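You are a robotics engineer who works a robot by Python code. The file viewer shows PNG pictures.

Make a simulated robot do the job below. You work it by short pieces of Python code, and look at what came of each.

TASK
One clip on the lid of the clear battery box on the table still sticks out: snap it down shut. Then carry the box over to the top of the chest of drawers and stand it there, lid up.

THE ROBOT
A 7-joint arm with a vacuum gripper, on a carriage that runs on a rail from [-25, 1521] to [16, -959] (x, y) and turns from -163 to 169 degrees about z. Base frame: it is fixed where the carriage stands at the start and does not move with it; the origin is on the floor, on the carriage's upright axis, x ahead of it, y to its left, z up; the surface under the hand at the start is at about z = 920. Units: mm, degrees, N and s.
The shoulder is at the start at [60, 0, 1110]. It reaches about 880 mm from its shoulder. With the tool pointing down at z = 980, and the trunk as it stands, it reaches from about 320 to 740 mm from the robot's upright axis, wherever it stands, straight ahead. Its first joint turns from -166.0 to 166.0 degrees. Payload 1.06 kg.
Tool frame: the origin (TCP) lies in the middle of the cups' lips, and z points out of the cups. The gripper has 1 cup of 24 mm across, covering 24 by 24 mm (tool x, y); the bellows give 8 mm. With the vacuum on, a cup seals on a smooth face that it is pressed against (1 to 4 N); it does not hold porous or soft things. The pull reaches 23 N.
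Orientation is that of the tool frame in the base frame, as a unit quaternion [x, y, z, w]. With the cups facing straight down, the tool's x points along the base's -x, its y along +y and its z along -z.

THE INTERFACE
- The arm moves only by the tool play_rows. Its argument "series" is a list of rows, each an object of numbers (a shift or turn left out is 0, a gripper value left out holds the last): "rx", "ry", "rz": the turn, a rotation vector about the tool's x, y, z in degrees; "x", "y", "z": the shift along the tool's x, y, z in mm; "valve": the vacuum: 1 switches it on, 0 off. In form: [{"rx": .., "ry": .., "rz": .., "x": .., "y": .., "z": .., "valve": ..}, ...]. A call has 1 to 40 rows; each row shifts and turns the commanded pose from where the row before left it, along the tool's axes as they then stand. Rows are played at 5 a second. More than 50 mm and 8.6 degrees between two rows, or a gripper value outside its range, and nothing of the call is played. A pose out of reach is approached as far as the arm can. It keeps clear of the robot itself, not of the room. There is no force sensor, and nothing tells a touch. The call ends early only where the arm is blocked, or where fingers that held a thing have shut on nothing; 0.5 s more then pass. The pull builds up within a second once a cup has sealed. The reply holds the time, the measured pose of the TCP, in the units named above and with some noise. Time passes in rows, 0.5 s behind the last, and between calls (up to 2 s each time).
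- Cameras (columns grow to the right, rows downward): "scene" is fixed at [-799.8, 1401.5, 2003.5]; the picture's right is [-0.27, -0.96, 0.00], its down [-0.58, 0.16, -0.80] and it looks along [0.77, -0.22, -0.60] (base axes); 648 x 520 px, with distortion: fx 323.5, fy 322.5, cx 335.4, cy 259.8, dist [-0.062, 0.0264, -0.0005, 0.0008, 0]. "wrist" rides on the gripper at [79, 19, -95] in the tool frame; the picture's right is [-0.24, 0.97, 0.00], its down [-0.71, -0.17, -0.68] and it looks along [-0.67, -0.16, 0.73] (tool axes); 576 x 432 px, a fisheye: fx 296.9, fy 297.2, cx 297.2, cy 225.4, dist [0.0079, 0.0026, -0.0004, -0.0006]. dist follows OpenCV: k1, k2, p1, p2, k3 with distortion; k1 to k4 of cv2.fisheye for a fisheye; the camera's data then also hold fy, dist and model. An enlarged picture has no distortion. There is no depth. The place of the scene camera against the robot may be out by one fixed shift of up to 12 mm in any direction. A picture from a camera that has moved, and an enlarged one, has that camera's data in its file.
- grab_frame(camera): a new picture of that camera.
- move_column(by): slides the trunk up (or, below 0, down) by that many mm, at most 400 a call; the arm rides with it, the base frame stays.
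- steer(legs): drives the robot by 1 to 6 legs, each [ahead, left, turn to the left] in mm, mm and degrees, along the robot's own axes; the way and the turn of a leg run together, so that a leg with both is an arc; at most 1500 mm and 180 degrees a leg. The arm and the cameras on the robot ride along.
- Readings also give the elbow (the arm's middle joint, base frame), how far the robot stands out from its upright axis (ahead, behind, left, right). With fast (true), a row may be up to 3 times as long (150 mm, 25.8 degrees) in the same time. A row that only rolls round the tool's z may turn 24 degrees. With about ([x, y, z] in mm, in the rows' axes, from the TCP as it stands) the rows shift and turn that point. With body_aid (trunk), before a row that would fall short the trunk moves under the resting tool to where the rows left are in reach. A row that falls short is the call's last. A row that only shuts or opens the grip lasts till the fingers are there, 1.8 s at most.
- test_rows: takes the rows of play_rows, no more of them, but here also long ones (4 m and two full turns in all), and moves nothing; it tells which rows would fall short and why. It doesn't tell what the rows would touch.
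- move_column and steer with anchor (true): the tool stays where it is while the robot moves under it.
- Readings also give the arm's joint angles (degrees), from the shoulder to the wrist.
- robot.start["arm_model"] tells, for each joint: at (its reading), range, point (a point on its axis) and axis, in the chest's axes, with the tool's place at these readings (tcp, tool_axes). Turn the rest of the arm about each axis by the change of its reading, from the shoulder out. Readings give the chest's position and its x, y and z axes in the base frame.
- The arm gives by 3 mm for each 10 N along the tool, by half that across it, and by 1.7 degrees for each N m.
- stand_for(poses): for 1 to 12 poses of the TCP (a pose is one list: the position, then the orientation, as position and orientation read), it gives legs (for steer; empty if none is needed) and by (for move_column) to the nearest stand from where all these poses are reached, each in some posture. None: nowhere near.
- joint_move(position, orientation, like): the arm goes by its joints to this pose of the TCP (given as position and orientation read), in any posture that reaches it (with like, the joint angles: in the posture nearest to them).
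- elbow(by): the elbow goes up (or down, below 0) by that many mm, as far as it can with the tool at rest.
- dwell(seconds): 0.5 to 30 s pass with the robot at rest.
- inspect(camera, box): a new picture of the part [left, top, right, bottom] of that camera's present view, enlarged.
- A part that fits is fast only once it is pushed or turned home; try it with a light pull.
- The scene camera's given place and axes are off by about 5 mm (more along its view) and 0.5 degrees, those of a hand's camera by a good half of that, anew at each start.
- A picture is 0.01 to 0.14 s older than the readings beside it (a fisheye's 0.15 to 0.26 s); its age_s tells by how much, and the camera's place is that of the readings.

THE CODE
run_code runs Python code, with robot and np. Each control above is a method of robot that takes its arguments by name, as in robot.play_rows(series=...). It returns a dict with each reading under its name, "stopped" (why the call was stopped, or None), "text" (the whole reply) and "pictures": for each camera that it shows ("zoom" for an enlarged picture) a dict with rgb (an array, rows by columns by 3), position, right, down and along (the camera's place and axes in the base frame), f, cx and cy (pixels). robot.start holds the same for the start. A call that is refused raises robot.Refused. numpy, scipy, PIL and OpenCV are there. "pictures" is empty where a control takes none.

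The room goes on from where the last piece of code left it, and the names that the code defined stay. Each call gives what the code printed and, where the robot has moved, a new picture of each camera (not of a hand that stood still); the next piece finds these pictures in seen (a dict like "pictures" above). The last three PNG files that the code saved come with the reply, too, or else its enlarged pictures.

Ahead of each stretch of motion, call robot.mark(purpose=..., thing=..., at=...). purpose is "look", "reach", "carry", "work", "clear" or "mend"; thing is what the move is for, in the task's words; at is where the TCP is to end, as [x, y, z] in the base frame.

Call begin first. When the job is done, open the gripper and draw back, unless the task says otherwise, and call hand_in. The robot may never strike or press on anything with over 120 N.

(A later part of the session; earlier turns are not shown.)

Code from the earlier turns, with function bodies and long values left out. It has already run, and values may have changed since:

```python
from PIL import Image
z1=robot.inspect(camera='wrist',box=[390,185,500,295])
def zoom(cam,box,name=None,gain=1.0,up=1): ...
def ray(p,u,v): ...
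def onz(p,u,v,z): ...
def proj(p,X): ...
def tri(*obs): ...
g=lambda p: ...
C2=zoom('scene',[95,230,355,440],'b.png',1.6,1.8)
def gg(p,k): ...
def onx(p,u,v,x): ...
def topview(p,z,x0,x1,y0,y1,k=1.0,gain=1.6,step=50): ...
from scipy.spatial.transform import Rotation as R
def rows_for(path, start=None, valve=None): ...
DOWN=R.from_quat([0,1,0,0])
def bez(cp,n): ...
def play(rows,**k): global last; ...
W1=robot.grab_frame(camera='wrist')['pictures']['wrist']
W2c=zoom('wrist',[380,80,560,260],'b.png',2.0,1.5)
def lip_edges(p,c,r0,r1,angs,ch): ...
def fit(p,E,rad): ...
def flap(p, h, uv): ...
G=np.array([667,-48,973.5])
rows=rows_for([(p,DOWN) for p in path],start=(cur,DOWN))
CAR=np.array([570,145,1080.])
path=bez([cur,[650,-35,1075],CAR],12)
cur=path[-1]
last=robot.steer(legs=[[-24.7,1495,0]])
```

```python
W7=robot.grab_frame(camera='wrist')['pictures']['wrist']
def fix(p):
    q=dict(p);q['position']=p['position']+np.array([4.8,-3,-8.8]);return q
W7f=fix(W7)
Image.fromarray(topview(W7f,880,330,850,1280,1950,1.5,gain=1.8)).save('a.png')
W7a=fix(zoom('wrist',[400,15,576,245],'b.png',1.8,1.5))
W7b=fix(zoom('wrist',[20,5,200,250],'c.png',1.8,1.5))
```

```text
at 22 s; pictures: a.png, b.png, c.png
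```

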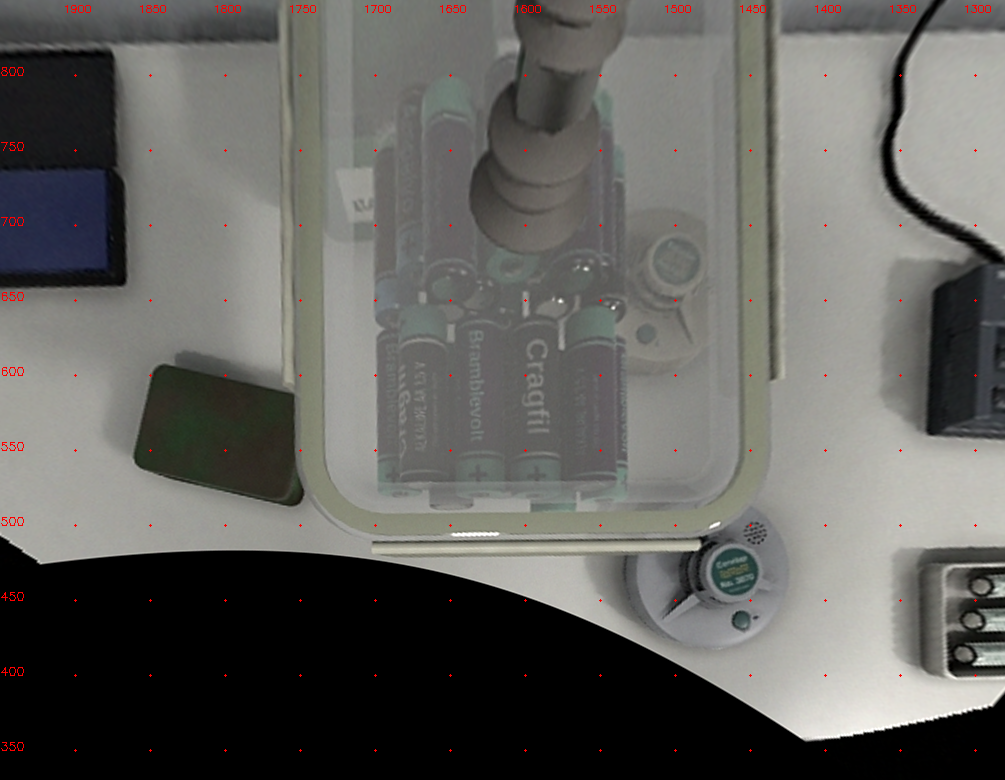

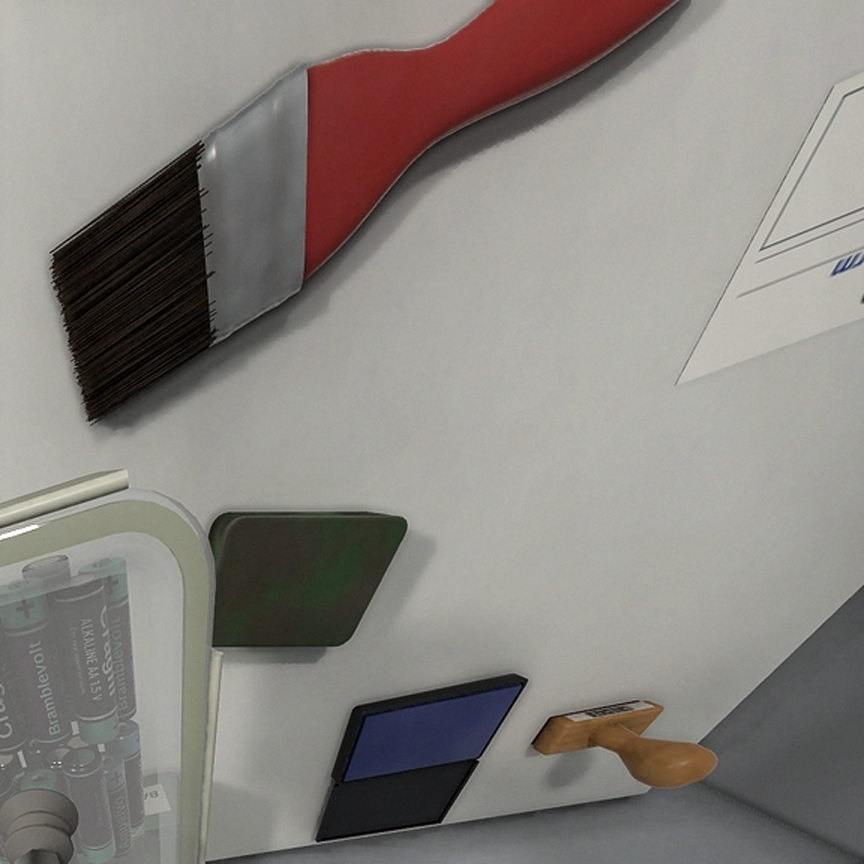

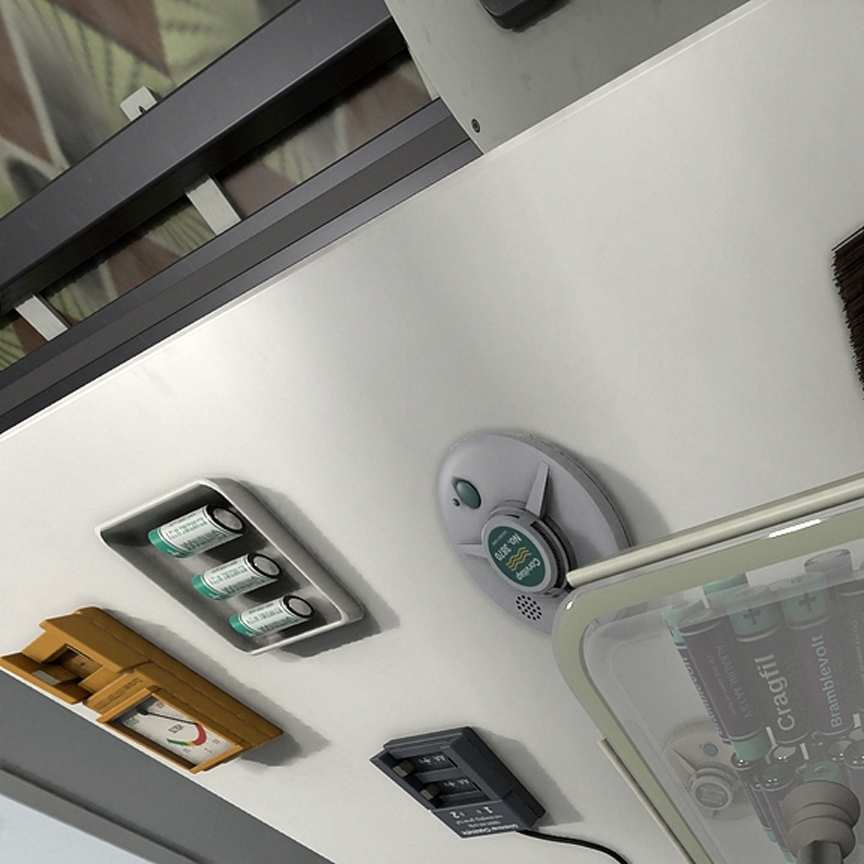

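```python
print(tri((W7a,*g((678,384))),(C2,*gg((275,338),1.8))),tri((W7a,*g((834,85))),(C2,*gg((272,383),1.8))))
print('brush',onz(W7a,*g((90,422)),890),onz(W7a,*g((50,253)),890))
print('box rel',onz(W7f,138,74,1081)-last['position'],onz(W7f,353,9,1081)-last['position'],onz(W7f,421,108,1081)-last['position'],onz(W7f,146,170,1081)-last['position'])
Rn=R.from_quat(last['orientation']);cur=np.array(last['position'])
PL=np.array([567,1651,937.])
robot.mark(purpose='carry',thing='clear battery box',at=PL.tolist())
path=bez([cur,[567,1651,1040],PL+[0,0,22]],8)
play(rows_for([(p,Rn) for p in path],start=(cur,Rn)));cur=path[-1]
W8=fix(robot.grab_frame(camera='wrist')['pictures']['wrist'])
W8a=fix(zoom('wrist',[400,15,576,245],'a.png',1.8,1.5))
W8b=fix(zoom('wrist',[20,5,200,250],'b.png',1.8,1.5))
S8=zoom('scene',[175,245,255,320],'c.png',1.7,1.5)
```

```text
(array([ 512.4, 1972.2,  874.9]), [0.9, 0.9]) (array([ 436.2, 1962.1,  877.3]), [0.6, 0.6])
brush [ 459.9 1684.3  890. ] [ 408.5 1674.8  890. ]
box rel [-69.2 -34.5  -0.2] [-69.6  30.7  -0.2] [-36.8  47.8  -0.2] [-36.2 -49.2  -0.2]
t: 24.0
position: [568.5, 1652.5, 958.2]
orientation: [-0.004, 1.0, 0.001, 0.0]
joint angles: [4.8, 47.1, 32.3, 82.7, -27.4, 58.2, 33.7]
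elbow: [297.8, 1492.0, 1313.4]
joints allow a turn about the tool's z of: [190.0, -220.0]
trunk travel left (down, up): [-517.0, 73.0]
robot x, y, heading: [-23.2, 1487.4, 0.7]
stands out: [650.0, 223.0, 243.0, 2659.0]
chest position: [-23.4, 1488.5, 1110.4]
chest axes: [[1.0, 0.0094, -0.0003], [-0.0094, 1.0, -0.0001], [0.0003, 0.0001, 1.0]]
at 24 s; pictures: scene, wrist, a.png, b.png, c.png
```

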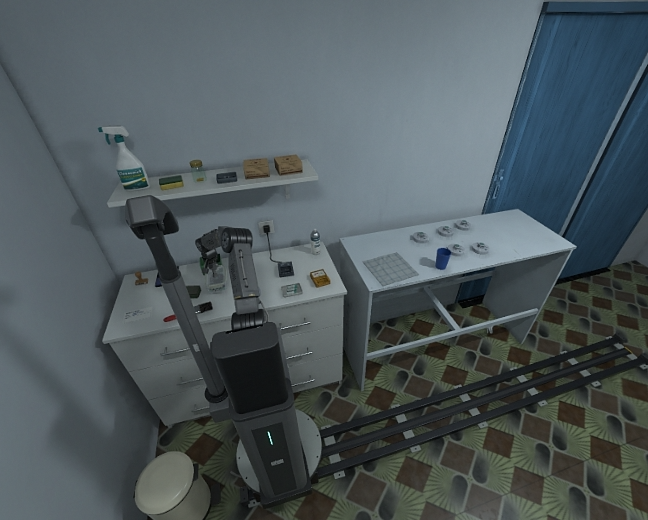

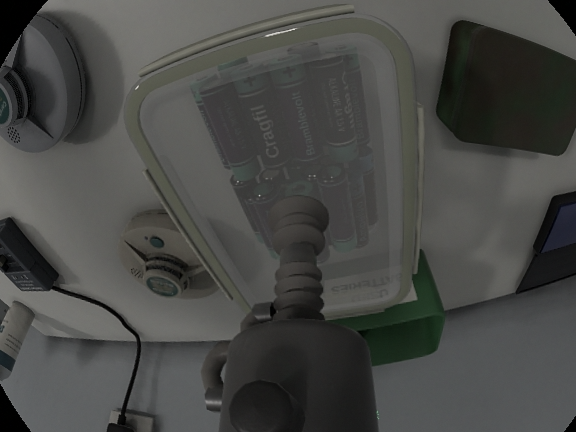

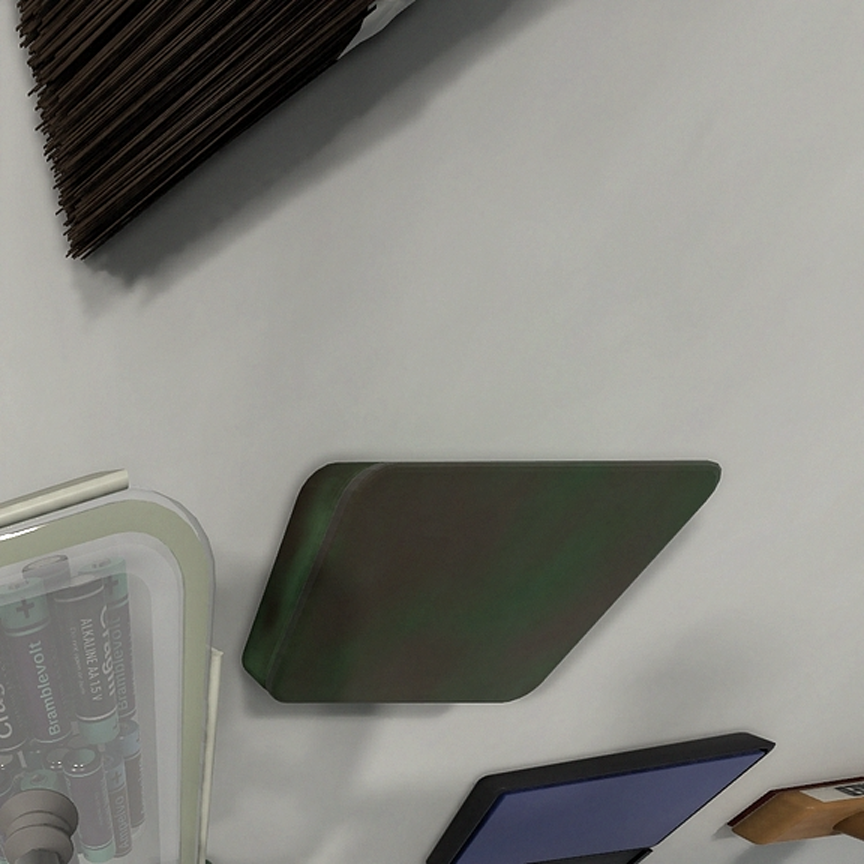

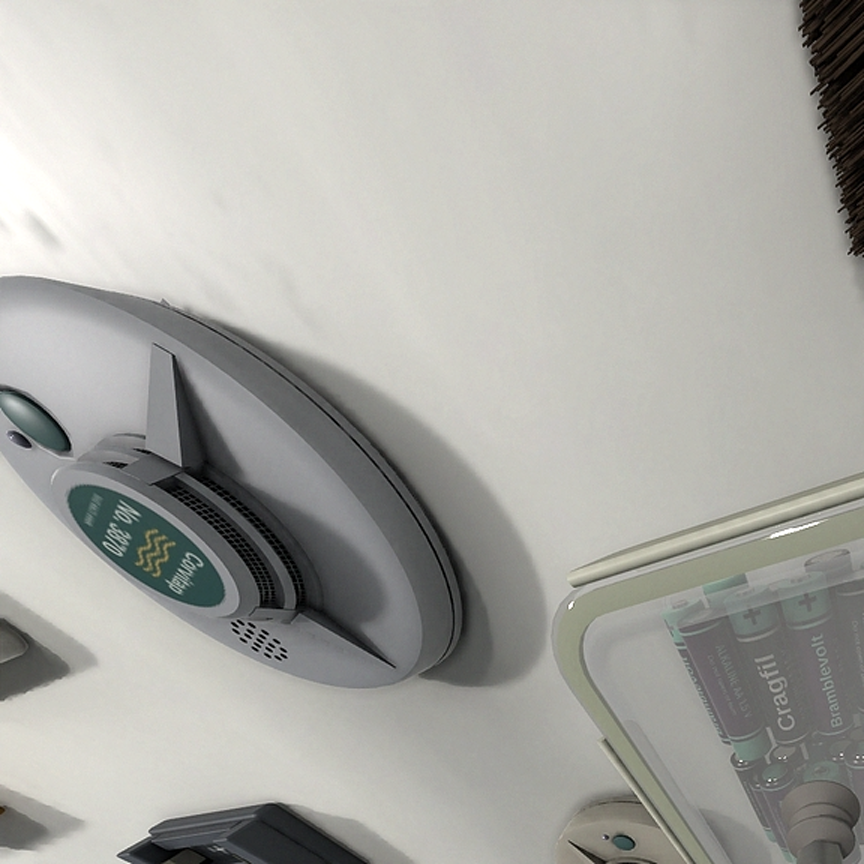

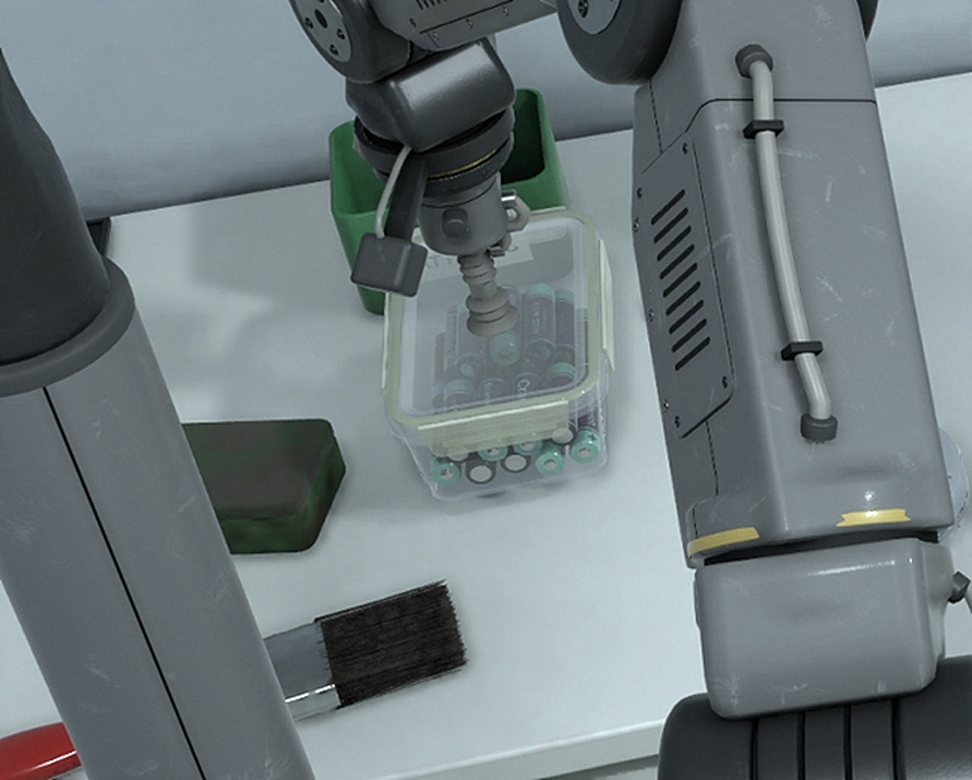

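```python
for a,b,c,d in [((542,462),(163,345),(246,390),(421,111)),((455,502),(19,439),(423,345),(456,105)),((529,607),(259,640),(165,601),(408,168))]:
    A=tri((W7b,*g(a)),(W8b,*g(b)));B=tri((fix(W2c),*g(c)),(fix(W1),*d));print(A,B,B[0][2]-A[0][2])
print(tri((fix(W2c),*g((165,601))),(fix(z1['pictures']['zoom']),519,260)))
print('tin bottom',tri((W8a,*g((243,662))),(S8,*g((345,470)))))
print('cup in scene',onx(S8,*g((492,318)),last['position'][0]))
print('ink pad corner',tri((W7a,*g((364,714))),(W8a,*g((502,794)))))
```

```text
(array([ 436.9, 1515.5,  896.2]), [0.3, 0.3]) (array([657.1,  99.9, 944.9]), [0.0, 0.0]) 48.652520054684146
(array([ 440.6, 1460.6,  900.3]), [0.1, 0.1]) (array([653.8, 120.2, 949.1]), [0.2, 0.2]) 48.829790858470005
(array([ 493.3, 1462.7,  901.1]), [0.1, 0.1]) (array([689.9,  89. , 951.5]), [0.3, 0.3]) 50.39910785296604
(array([689.7,  89.3, 951.4]), [0.0, 0.0])
tin bottom (array([ 573.1, 1739.9,  874.3]), [0.4, 0.4])
cup in scene [ 568.5 1650.3  957.4]
ink pad corner (array([ 661.1, 1866.7,  892.7]), [0.6, 0.6])
at 24 s; pictures: none, as the robot has not moved
```

```python
robot.mark(purpose='carry',thing='clear battery box',at=[567,1651,930])
path=[np.array([567,1651,z]) for z in (954,946,939,934.5,932,930.5)]
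play(rows_for([(p,Rn) for p in path],start=(cur,Rn)));cur=path[-1]
robot.grab_frame(camera='wrist')
W9a=fix(zoom('wrist',[400,15,576,245],'a.png',1.8,1.5))
S9=zoom('scene',[195,262,240,302],'c.png',1.7,1.5)
```

```text
t: 25.3
position: [567.2, 1651.9, 936.7]
orientation: [-0.004, 1.0, 0.0, 0.002]
joint angles: [5.1, 49.4, 32.6, 83.3, -29.7, 55.8, 35.2]
elbow: [310.1, 1488.5, 1300.3]
joints allow a turn about the tool's z of: [190.0, -220.0]
trunk travel left (down, up): [-517.0, 73.0]
robot x, y, heading: [-23.2, 1487.4, 0.7]
stands out: [649.0, 223.0, 243.0, 2659.0]
chest position: [-25.8, 1487.7, 1110.0]
chest axes: [[1.0, 0.0094, 0.0008], [-0.0094, 1.0, 0.0002], [-0.0008, -0.0002, 1.0]]
at 25 s; pictures: scene, wrist, a.png, c.png
```

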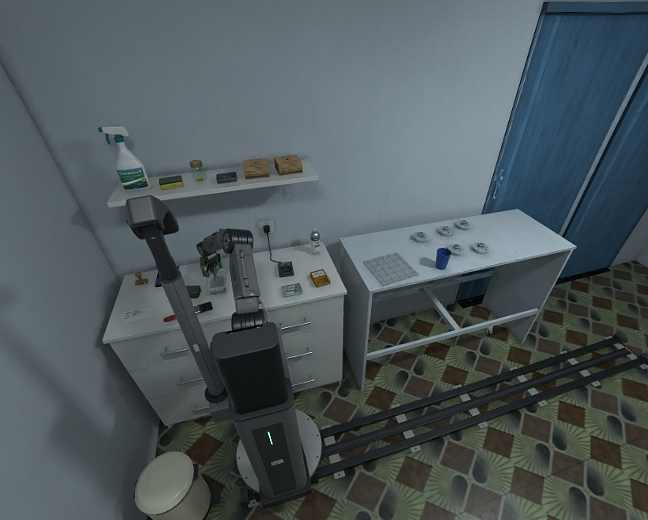

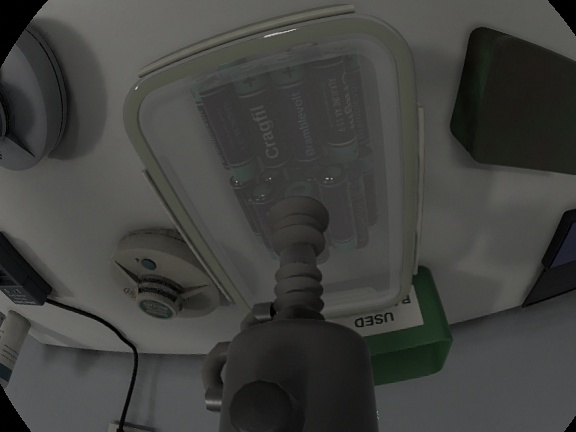

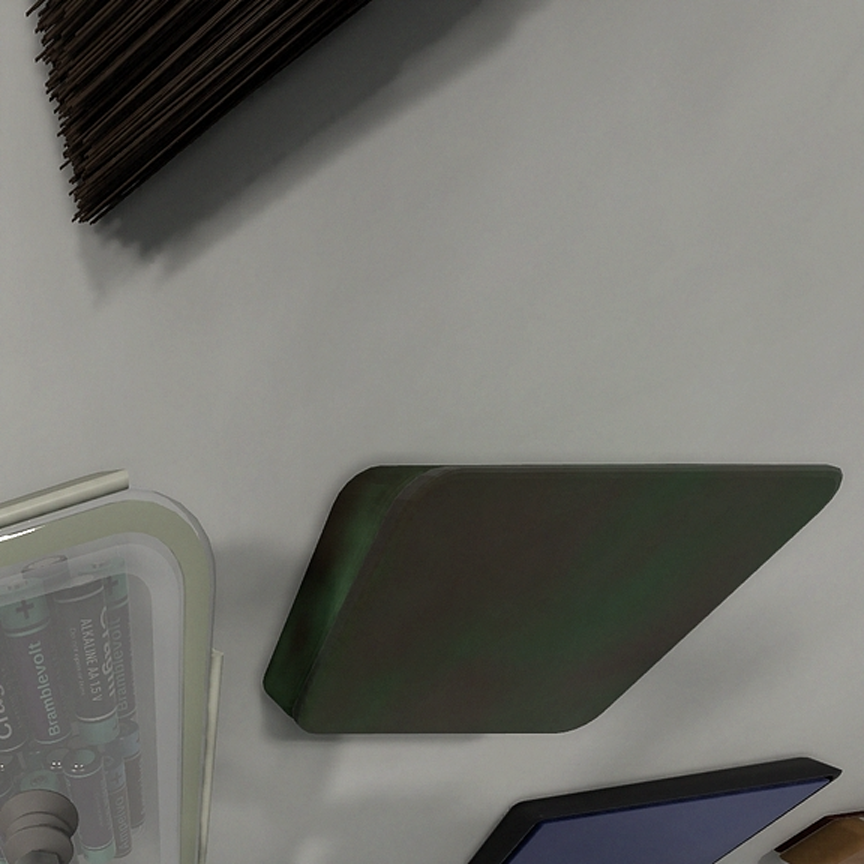

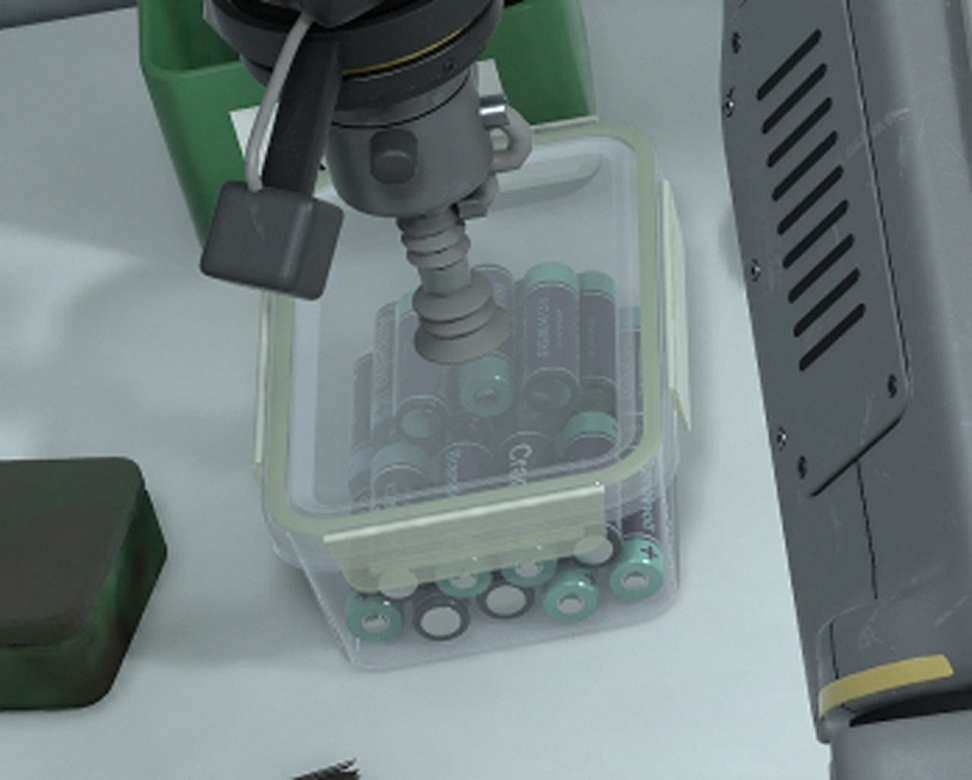

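```python
END=np.array([490,1651,1070.])
robot.mark(purpose='clear',thing='clear battery box',at=END.tolist())
p1=cur+[0,0,5]
path=[cur+[0,0,3],p1,p1,p1,p1]+bez([p1,[567,1651,1030],END],8)
play(rows_for([(p,Rn) for p in path],start=(cur,Rn),valve=0));cur=path[-1]
robot.grab_frame(camera='wrist')
Wf=fix(zoom('wrist',[210,100,400,290],'a.png',1.8,1.5))
Sf=zoom('scene',[195,262,240,302],'b.png',1.7,1.5)
St=zoom('scene',[335,195,580,300],'c.png',1.5,1.5)
```

```text
t: 28.3
position: [489.3, 1652.2, 1069.6]
orientation: [-0.004, 1.0, 0.0, 0.003]
joint angles: [11.3, 26.7, 39.0, 96.8, -18.6, 62.8, 33.2]
elbow: [213.6, 1481.1, 1392.0]
joints allow a turn about the tool's z of: [150.0, -230.0]
trunk travel left (down, up): [-517.0, 73.0]
robot x, y, heading: [-23.2, 1487.4, 0.7]
stands out: [569.0, 223.0, 243.0, 2659.0]
chest position: [-25.4, 1490.5, 1109.6]
chest axes: [[1.0, 0.0094, 0.0001], [-0.0094, 1.0, 0.0], [-0.0001, 0.0, 1.0]]
at 28 s; pictures: scene, wrist, a.png, b.png, c.png
```

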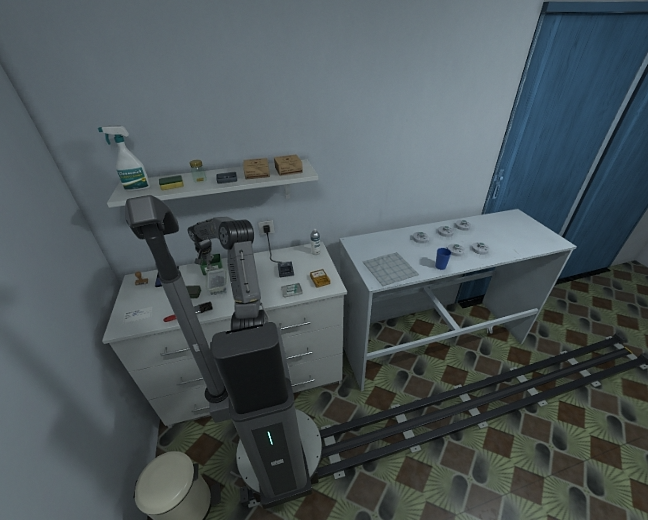

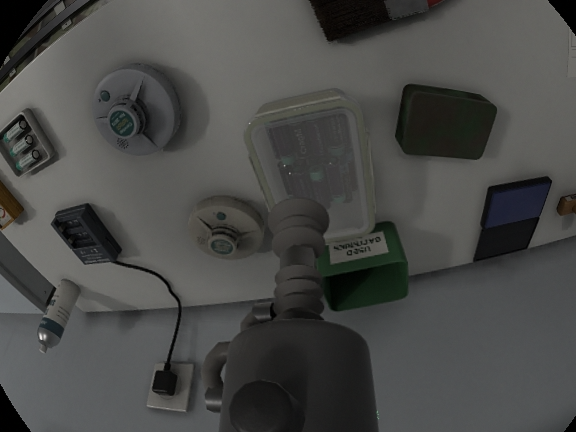

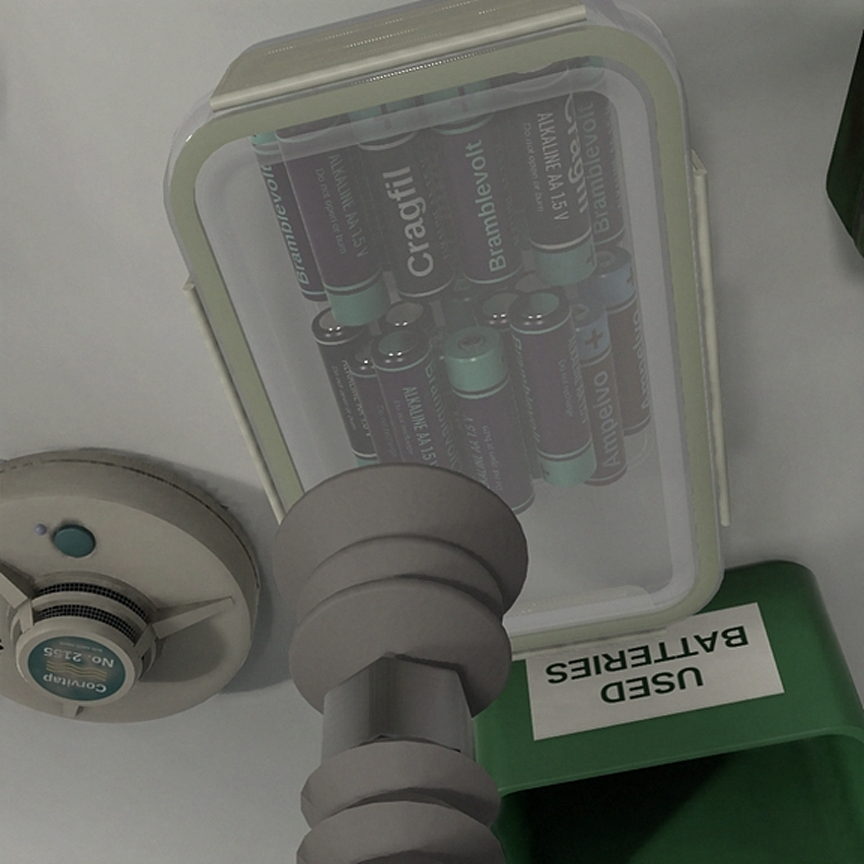

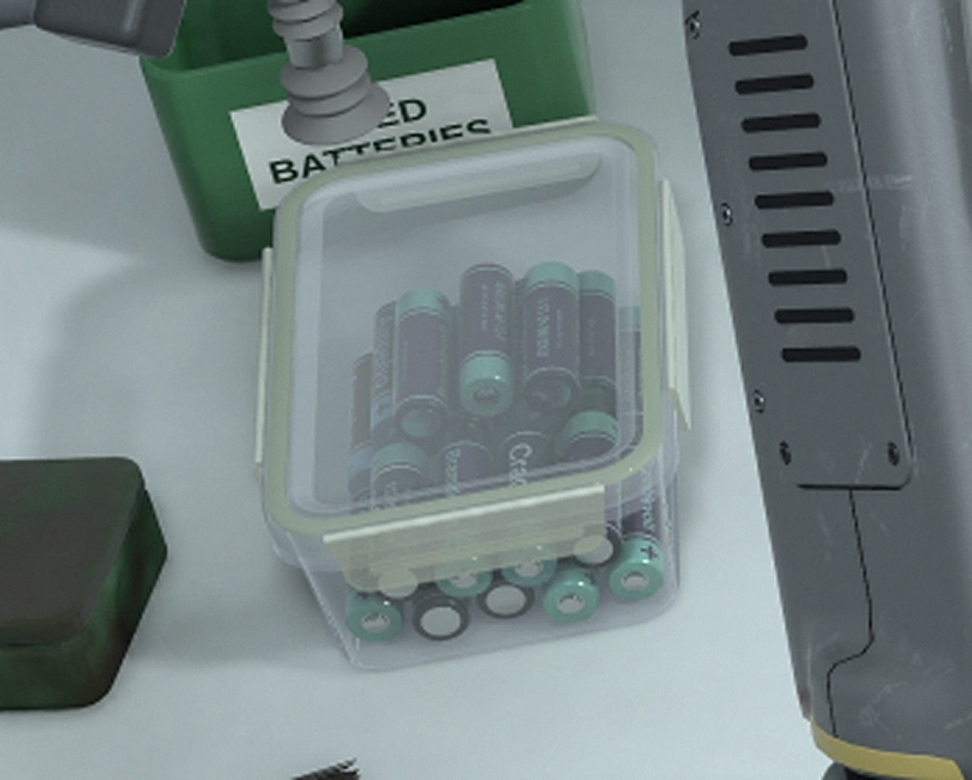

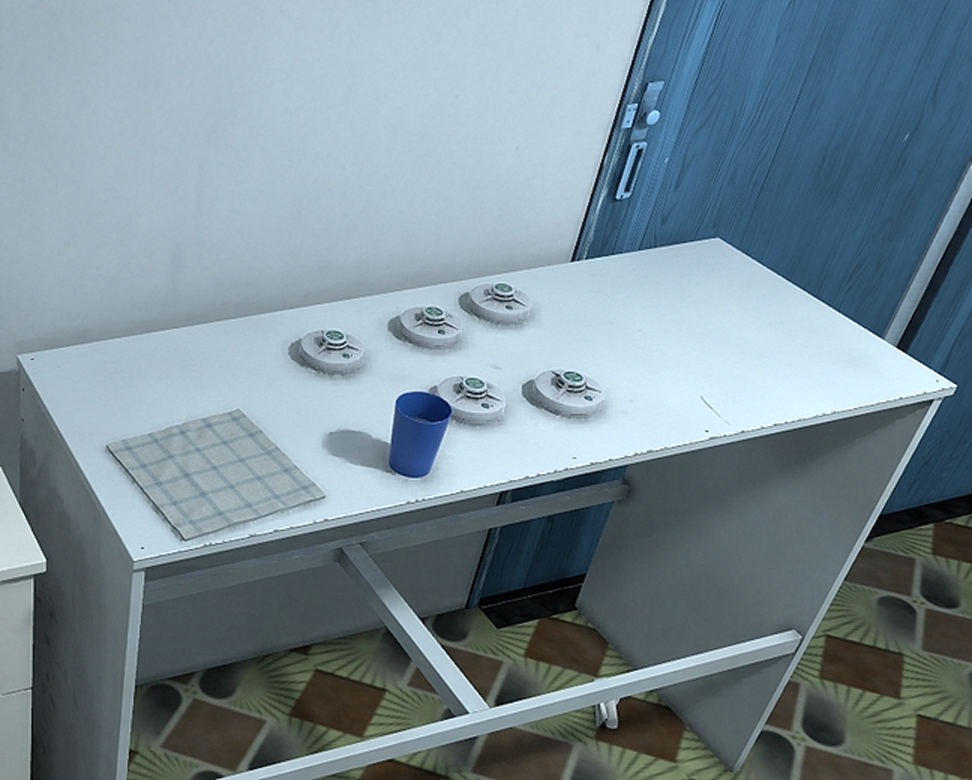

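Request:
hand_in()

```text
Handed in.
```

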